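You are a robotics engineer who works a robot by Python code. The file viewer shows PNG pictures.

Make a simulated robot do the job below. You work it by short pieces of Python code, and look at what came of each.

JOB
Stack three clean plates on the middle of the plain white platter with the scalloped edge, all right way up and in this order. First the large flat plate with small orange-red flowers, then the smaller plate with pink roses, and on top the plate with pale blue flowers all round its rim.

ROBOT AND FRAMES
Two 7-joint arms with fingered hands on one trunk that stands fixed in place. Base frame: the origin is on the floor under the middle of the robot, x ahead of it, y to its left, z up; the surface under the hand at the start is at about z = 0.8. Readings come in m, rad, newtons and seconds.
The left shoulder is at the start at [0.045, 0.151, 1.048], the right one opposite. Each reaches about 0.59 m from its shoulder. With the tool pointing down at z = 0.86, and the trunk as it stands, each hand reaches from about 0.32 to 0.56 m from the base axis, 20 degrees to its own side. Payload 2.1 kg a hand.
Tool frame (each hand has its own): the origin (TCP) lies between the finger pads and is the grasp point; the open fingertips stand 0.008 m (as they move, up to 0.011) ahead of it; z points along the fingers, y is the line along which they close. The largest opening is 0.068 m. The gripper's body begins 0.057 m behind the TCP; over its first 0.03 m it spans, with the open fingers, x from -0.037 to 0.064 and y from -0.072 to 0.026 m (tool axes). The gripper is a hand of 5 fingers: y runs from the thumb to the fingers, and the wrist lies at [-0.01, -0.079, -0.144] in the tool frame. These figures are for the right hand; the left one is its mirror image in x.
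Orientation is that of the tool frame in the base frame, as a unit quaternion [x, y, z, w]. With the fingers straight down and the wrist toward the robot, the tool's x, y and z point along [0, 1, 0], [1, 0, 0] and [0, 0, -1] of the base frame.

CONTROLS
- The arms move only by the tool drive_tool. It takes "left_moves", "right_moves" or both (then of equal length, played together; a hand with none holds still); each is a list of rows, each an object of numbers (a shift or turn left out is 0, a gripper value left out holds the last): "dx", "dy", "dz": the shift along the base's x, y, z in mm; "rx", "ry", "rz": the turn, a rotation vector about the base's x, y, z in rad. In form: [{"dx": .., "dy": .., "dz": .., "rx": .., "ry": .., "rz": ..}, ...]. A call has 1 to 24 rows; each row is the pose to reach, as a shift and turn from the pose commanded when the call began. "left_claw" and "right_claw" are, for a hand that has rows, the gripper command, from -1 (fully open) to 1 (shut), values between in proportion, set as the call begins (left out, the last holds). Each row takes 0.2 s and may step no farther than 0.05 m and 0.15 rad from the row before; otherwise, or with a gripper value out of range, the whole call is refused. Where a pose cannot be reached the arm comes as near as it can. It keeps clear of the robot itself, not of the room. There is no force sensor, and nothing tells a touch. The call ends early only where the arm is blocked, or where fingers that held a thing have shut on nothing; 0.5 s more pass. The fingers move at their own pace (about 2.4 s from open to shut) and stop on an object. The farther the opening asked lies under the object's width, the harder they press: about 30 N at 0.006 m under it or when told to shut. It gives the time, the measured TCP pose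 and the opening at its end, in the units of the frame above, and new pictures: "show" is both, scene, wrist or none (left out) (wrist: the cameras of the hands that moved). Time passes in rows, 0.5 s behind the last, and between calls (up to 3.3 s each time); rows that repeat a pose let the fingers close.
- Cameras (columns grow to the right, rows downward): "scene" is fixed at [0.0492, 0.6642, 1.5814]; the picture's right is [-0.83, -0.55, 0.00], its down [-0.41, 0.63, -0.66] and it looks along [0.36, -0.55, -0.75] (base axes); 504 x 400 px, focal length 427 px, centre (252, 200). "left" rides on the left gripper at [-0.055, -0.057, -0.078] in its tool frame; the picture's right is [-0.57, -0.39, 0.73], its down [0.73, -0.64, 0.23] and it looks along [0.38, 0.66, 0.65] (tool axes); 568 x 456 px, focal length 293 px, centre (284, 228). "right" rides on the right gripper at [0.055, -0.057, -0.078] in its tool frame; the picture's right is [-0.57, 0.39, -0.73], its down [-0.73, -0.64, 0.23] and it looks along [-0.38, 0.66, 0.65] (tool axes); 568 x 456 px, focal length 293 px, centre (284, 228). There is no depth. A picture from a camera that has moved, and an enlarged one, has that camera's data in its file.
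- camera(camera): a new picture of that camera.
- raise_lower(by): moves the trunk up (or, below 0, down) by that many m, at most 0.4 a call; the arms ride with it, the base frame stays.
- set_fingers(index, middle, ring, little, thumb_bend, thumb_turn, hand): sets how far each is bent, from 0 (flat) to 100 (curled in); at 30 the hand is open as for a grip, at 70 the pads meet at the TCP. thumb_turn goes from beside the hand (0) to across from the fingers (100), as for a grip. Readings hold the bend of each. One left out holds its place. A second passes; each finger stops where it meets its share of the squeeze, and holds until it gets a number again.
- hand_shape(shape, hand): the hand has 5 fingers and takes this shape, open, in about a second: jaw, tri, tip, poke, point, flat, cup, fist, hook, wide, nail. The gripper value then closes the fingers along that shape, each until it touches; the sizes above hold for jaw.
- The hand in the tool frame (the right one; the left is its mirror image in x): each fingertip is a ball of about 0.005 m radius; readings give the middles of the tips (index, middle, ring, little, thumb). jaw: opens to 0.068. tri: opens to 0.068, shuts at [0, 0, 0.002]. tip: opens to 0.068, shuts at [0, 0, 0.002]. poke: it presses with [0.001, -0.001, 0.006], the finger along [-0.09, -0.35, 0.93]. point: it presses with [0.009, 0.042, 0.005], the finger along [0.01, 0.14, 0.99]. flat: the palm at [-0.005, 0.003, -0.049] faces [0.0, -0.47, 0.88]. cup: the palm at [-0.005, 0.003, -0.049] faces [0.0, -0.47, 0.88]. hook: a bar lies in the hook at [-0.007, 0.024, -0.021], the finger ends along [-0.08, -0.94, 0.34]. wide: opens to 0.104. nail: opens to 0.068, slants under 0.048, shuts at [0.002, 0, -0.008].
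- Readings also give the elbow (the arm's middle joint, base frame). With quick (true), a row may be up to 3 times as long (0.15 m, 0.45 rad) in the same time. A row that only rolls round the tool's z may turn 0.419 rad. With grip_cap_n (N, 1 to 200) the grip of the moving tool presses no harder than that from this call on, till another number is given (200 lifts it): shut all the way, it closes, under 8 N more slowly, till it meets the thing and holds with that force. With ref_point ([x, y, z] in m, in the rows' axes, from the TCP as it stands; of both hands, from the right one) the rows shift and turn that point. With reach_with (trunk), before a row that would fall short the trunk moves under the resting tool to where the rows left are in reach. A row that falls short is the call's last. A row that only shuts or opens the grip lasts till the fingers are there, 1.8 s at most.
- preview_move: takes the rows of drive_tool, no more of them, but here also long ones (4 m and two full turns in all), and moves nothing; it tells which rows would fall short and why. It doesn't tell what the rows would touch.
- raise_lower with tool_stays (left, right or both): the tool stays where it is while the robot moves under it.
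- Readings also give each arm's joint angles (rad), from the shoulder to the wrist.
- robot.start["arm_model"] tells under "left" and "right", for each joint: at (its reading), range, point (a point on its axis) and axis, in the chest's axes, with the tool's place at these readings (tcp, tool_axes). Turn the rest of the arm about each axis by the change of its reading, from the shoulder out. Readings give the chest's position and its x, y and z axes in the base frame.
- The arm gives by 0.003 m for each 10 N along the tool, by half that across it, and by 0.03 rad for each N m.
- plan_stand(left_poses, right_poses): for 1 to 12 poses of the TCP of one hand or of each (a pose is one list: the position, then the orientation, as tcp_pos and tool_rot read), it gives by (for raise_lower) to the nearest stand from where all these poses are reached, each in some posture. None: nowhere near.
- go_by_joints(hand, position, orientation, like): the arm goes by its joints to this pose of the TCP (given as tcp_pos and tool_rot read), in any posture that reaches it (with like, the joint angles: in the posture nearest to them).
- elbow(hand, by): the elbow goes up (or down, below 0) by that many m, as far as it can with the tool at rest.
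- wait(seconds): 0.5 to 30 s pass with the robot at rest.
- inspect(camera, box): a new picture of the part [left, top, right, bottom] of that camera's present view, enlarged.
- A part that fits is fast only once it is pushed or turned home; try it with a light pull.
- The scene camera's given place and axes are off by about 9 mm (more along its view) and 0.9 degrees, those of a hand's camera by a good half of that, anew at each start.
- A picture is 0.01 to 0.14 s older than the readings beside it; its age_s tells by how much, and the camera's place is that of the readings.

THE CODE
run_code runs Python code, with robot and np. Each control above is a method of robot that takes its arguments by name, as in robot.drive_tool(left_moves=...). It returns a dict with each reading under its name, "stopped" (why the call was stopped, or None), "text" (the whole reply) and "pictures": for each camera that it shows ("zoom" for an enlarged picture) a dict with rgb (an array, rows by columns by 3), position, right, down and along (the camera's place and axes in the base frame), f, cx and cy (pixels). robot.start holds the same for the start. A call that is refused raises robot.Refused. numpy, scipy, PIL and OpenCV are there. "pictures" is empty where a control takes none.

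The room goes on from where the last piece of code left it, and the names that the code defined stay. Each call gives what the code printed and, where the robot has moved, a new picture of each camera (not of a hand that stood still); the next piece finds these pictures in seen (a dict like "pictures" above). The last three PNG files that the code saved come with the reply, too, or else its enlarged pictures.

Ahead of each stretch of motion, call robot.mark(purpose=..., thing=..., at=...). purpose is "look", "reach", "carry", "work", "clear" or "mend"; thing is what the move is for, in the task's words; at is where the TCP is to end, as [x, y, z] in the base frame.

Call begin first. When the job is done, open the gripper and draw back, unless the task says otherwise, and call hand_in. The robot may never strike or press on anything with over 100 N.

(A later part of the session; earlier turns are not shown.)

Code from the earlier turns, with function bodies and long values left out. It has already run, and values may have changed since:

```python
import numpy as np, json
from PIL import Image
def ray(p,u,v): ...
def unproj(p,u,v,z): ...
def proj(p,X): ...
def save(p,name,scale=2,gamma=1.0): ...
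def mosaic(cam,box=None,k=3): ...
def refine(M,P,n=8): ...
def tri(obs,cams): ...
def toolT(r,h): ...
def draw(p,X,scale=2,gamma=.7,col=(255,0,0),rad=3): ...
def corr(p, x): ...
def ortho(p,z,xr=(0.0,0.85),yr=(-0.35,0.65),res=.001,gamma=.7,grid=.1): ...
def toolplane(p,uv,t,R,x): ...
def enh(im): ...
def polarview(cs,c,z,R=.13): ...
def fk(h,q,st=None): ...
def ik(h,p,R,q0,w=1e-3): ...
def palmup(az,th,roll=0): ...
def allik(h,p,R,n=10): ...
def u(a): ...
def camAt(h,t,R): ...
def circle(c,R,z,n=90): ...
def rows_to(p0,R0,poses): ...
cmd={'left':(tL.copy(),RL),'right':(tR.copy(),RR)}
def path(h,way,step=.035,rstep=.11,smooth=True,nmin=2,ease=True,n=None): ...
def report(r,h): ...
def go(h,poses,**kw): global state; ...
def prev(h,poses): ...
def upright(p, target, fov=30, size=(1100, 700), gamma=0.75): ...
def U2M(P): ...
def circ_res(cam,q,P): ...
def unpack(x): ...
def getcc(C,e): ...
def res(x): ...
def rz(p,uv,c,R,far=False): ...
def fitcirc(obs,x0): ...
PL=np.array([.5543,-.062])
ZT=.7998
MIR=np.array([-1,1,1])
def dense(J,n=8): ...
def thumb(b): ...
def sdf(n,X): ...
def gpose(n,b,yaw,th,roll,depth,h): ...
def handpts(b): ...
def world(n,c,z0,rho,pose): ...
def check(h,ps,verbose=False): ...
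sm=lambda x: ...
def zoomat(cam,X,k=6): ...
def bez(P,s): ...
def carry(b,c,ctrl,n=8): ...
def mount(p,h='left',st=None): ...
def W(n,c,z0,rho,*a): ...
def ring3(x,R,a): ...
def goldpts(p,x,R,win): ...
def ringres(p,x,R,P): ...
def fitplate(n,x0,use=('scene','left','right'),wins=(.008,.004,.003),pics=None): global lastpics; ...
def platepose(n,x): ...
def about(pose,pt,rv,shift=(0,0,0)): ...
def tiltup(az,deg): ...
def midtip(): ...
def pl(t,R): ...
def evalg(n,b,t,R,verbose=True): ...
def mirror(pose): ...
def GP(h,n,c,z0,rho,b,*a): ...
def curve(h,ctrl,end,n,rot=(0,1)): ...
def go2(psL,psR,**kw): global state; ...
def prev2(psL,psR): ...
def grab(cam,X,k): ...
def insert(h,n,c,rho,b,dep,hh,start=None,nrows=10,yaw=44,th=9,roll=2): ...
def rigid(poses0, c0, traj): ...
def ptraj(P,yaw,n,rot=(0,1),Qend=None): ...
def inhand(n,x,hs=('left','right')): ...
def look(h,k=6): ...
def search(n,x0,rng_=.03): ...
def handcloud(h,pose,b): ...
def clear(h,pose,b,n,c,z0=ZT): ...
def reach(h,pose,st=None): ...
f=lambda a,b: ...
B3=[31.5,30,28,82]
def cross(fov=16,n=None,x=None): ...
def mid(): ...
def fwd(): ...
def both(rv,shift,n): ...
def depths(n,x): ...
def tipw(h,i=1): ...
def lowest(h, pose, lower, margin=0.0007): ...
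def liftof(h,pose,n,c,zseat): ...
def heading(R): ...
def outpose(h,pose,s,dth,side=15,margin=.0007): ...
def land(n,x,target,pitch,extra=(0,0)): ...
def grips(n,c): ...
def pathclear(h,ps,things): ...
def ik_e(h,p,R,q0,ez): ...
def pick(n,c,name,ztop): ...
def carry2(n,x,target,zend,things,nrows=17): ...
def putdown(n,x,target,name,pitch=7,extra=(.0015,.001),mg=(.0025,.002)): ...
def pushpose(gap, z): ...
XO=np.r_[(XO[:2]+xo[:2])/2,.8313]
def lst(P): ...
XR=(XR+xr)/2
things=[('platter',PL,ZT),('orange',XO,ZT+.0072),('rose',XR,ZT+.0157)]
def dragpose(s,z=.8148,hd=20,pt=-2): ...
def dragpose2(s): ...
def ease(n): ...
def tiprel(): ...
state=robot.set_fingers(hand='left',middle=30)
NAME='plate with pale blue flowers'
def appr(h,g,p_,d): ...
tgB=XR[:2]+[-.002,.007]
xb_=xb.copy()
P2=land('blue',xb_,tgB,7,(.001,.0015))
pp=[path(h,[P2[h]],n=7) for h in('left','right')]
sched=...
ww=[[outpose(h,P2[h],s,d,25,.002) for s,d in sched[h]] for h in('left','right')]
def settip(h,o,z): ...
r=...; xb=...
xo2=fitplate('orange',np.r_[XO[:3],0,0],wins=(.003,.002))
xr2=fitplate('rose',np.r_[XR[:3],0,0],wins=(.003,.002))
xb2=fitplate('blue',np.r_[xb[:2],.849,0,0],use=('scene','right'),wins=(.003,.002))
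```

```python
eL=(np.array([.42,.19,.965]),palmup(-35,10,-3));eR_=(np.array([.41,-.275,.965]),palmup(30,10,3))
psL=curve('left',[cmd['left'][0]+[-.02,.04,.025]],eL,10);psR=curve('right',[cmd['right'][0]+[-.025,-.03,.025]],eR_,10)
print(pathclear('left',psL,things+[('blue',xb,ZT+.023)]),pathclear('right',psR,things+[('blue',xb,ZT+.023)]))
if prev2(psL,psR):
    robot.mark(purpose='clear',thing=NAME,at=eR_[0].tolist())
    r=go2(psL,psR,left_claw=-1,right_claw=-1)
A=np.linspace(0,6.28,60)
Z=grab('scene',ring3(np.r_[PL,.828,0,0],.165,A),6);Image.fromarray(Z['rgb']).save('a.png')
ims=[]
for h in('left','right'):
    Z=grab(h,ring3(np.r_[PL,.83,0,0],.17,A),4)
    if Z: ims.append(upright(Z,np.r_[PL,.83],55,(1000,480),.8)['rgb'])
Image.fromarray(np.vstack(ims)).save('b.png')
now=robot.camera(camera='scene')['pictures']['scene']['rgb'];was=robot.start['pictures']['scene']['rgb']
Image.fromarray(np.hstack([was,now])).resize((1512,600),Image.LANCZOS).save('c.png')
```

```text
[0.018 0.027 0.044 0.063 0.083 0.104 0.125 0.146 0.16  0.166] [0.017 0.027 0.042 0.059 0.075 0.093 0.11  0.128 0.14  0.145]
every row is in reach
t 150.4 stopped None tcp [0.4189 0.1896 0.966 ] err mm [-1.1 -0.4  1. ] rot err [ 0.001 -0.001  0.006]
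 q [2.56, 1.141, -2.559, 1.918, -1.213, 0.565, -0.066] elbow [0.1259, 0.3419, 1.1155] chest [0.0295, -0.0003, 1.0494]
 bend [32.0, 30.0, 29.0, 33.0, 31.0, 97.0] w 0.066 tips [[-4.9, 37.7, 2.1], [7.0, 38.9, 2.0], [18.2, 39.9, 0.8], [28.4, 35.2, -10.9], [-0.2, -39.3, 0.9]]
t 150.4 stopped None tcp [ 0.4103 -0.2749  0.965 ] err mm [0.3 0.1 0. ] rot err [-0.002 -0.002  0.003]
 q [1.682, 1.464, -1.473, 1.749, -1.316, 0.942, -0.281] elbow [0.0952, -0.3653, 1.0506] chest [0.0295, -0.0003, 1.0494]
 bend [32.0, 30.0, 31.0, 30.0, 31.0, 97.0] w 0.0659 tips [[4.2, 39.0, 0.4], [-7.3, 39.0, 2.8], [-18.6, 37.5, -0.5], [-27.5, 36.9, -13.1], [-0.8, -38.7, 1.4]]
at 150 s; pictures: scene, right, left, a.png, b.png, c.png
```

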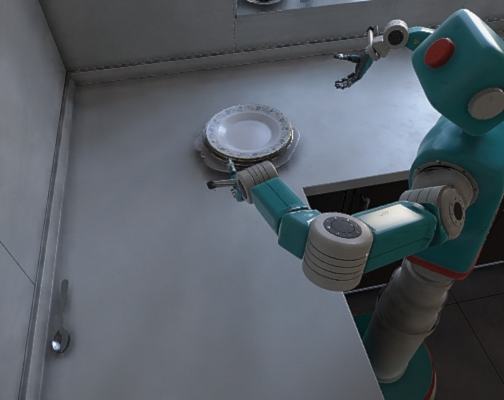

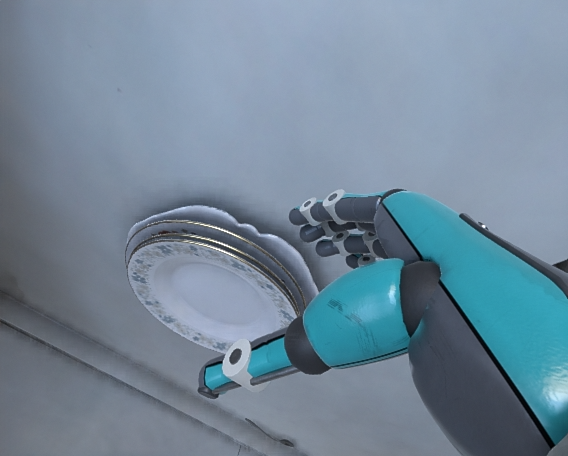

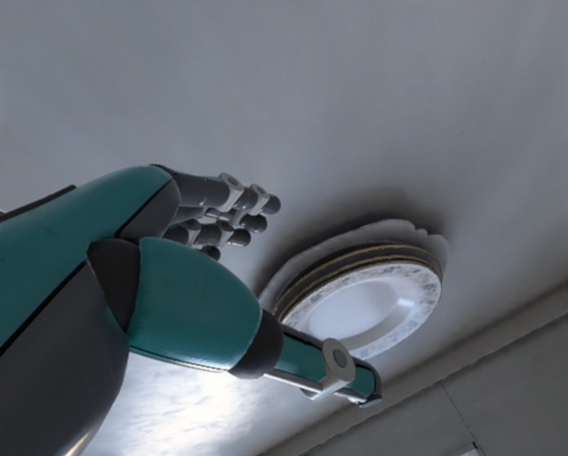

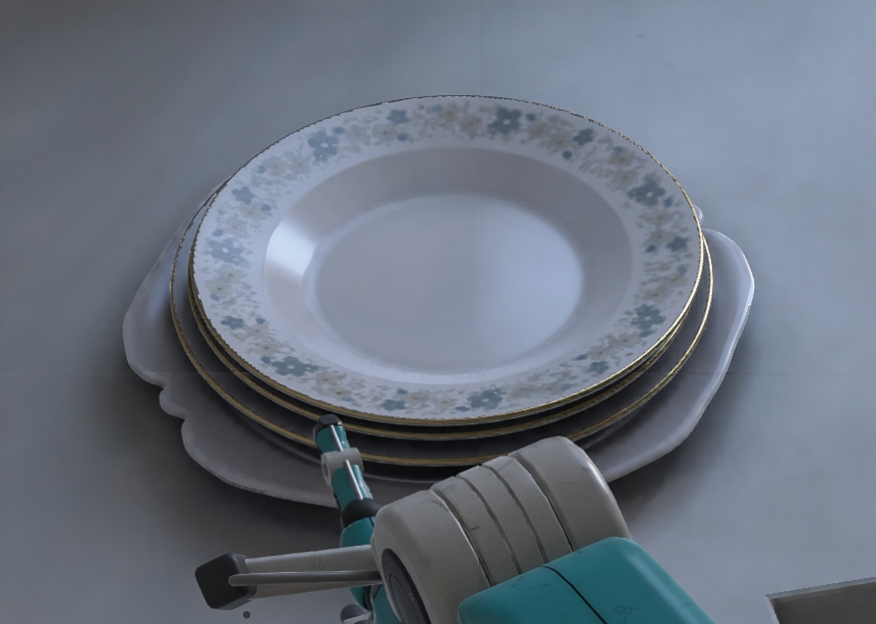

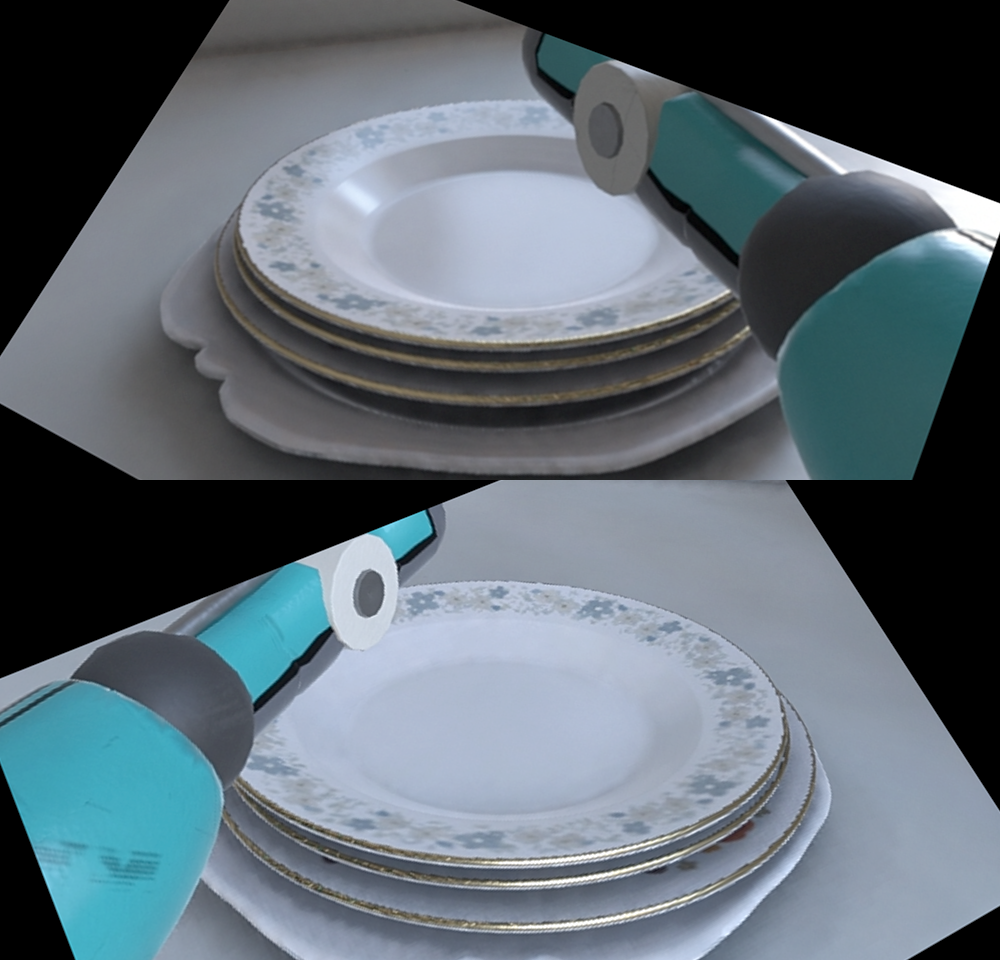

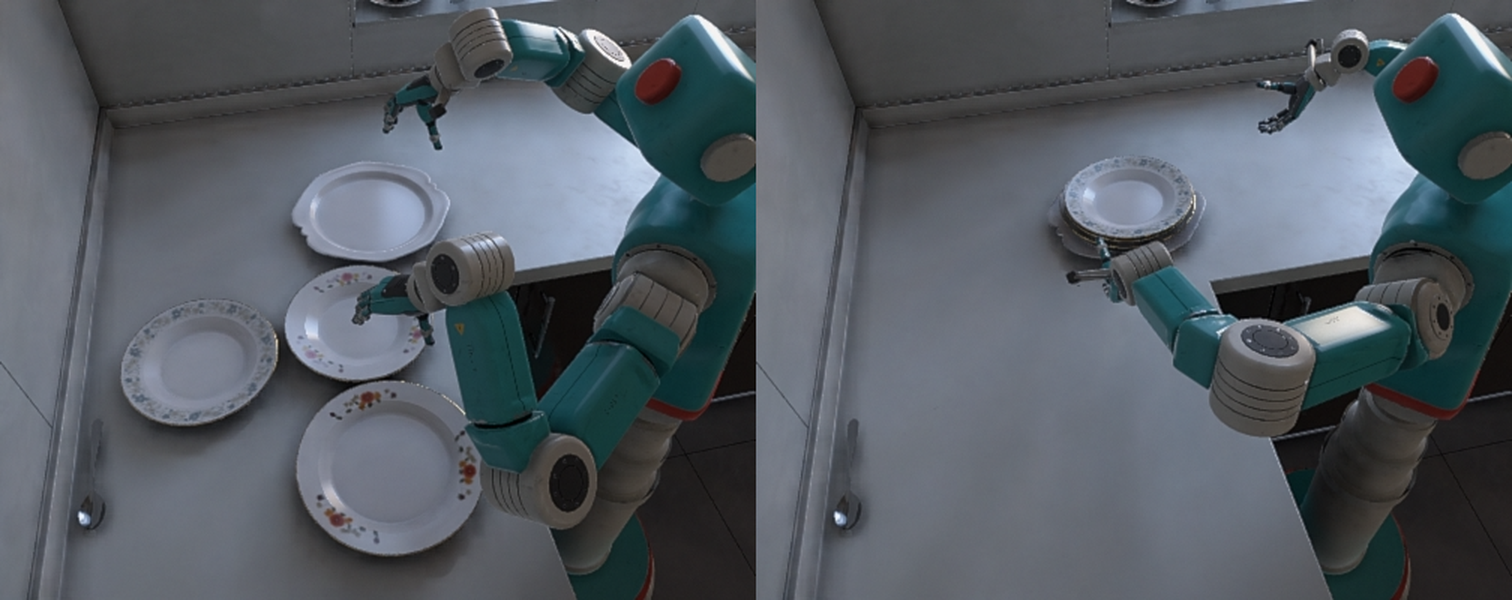

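Request:
hand_in()

```text
Handed in.
```

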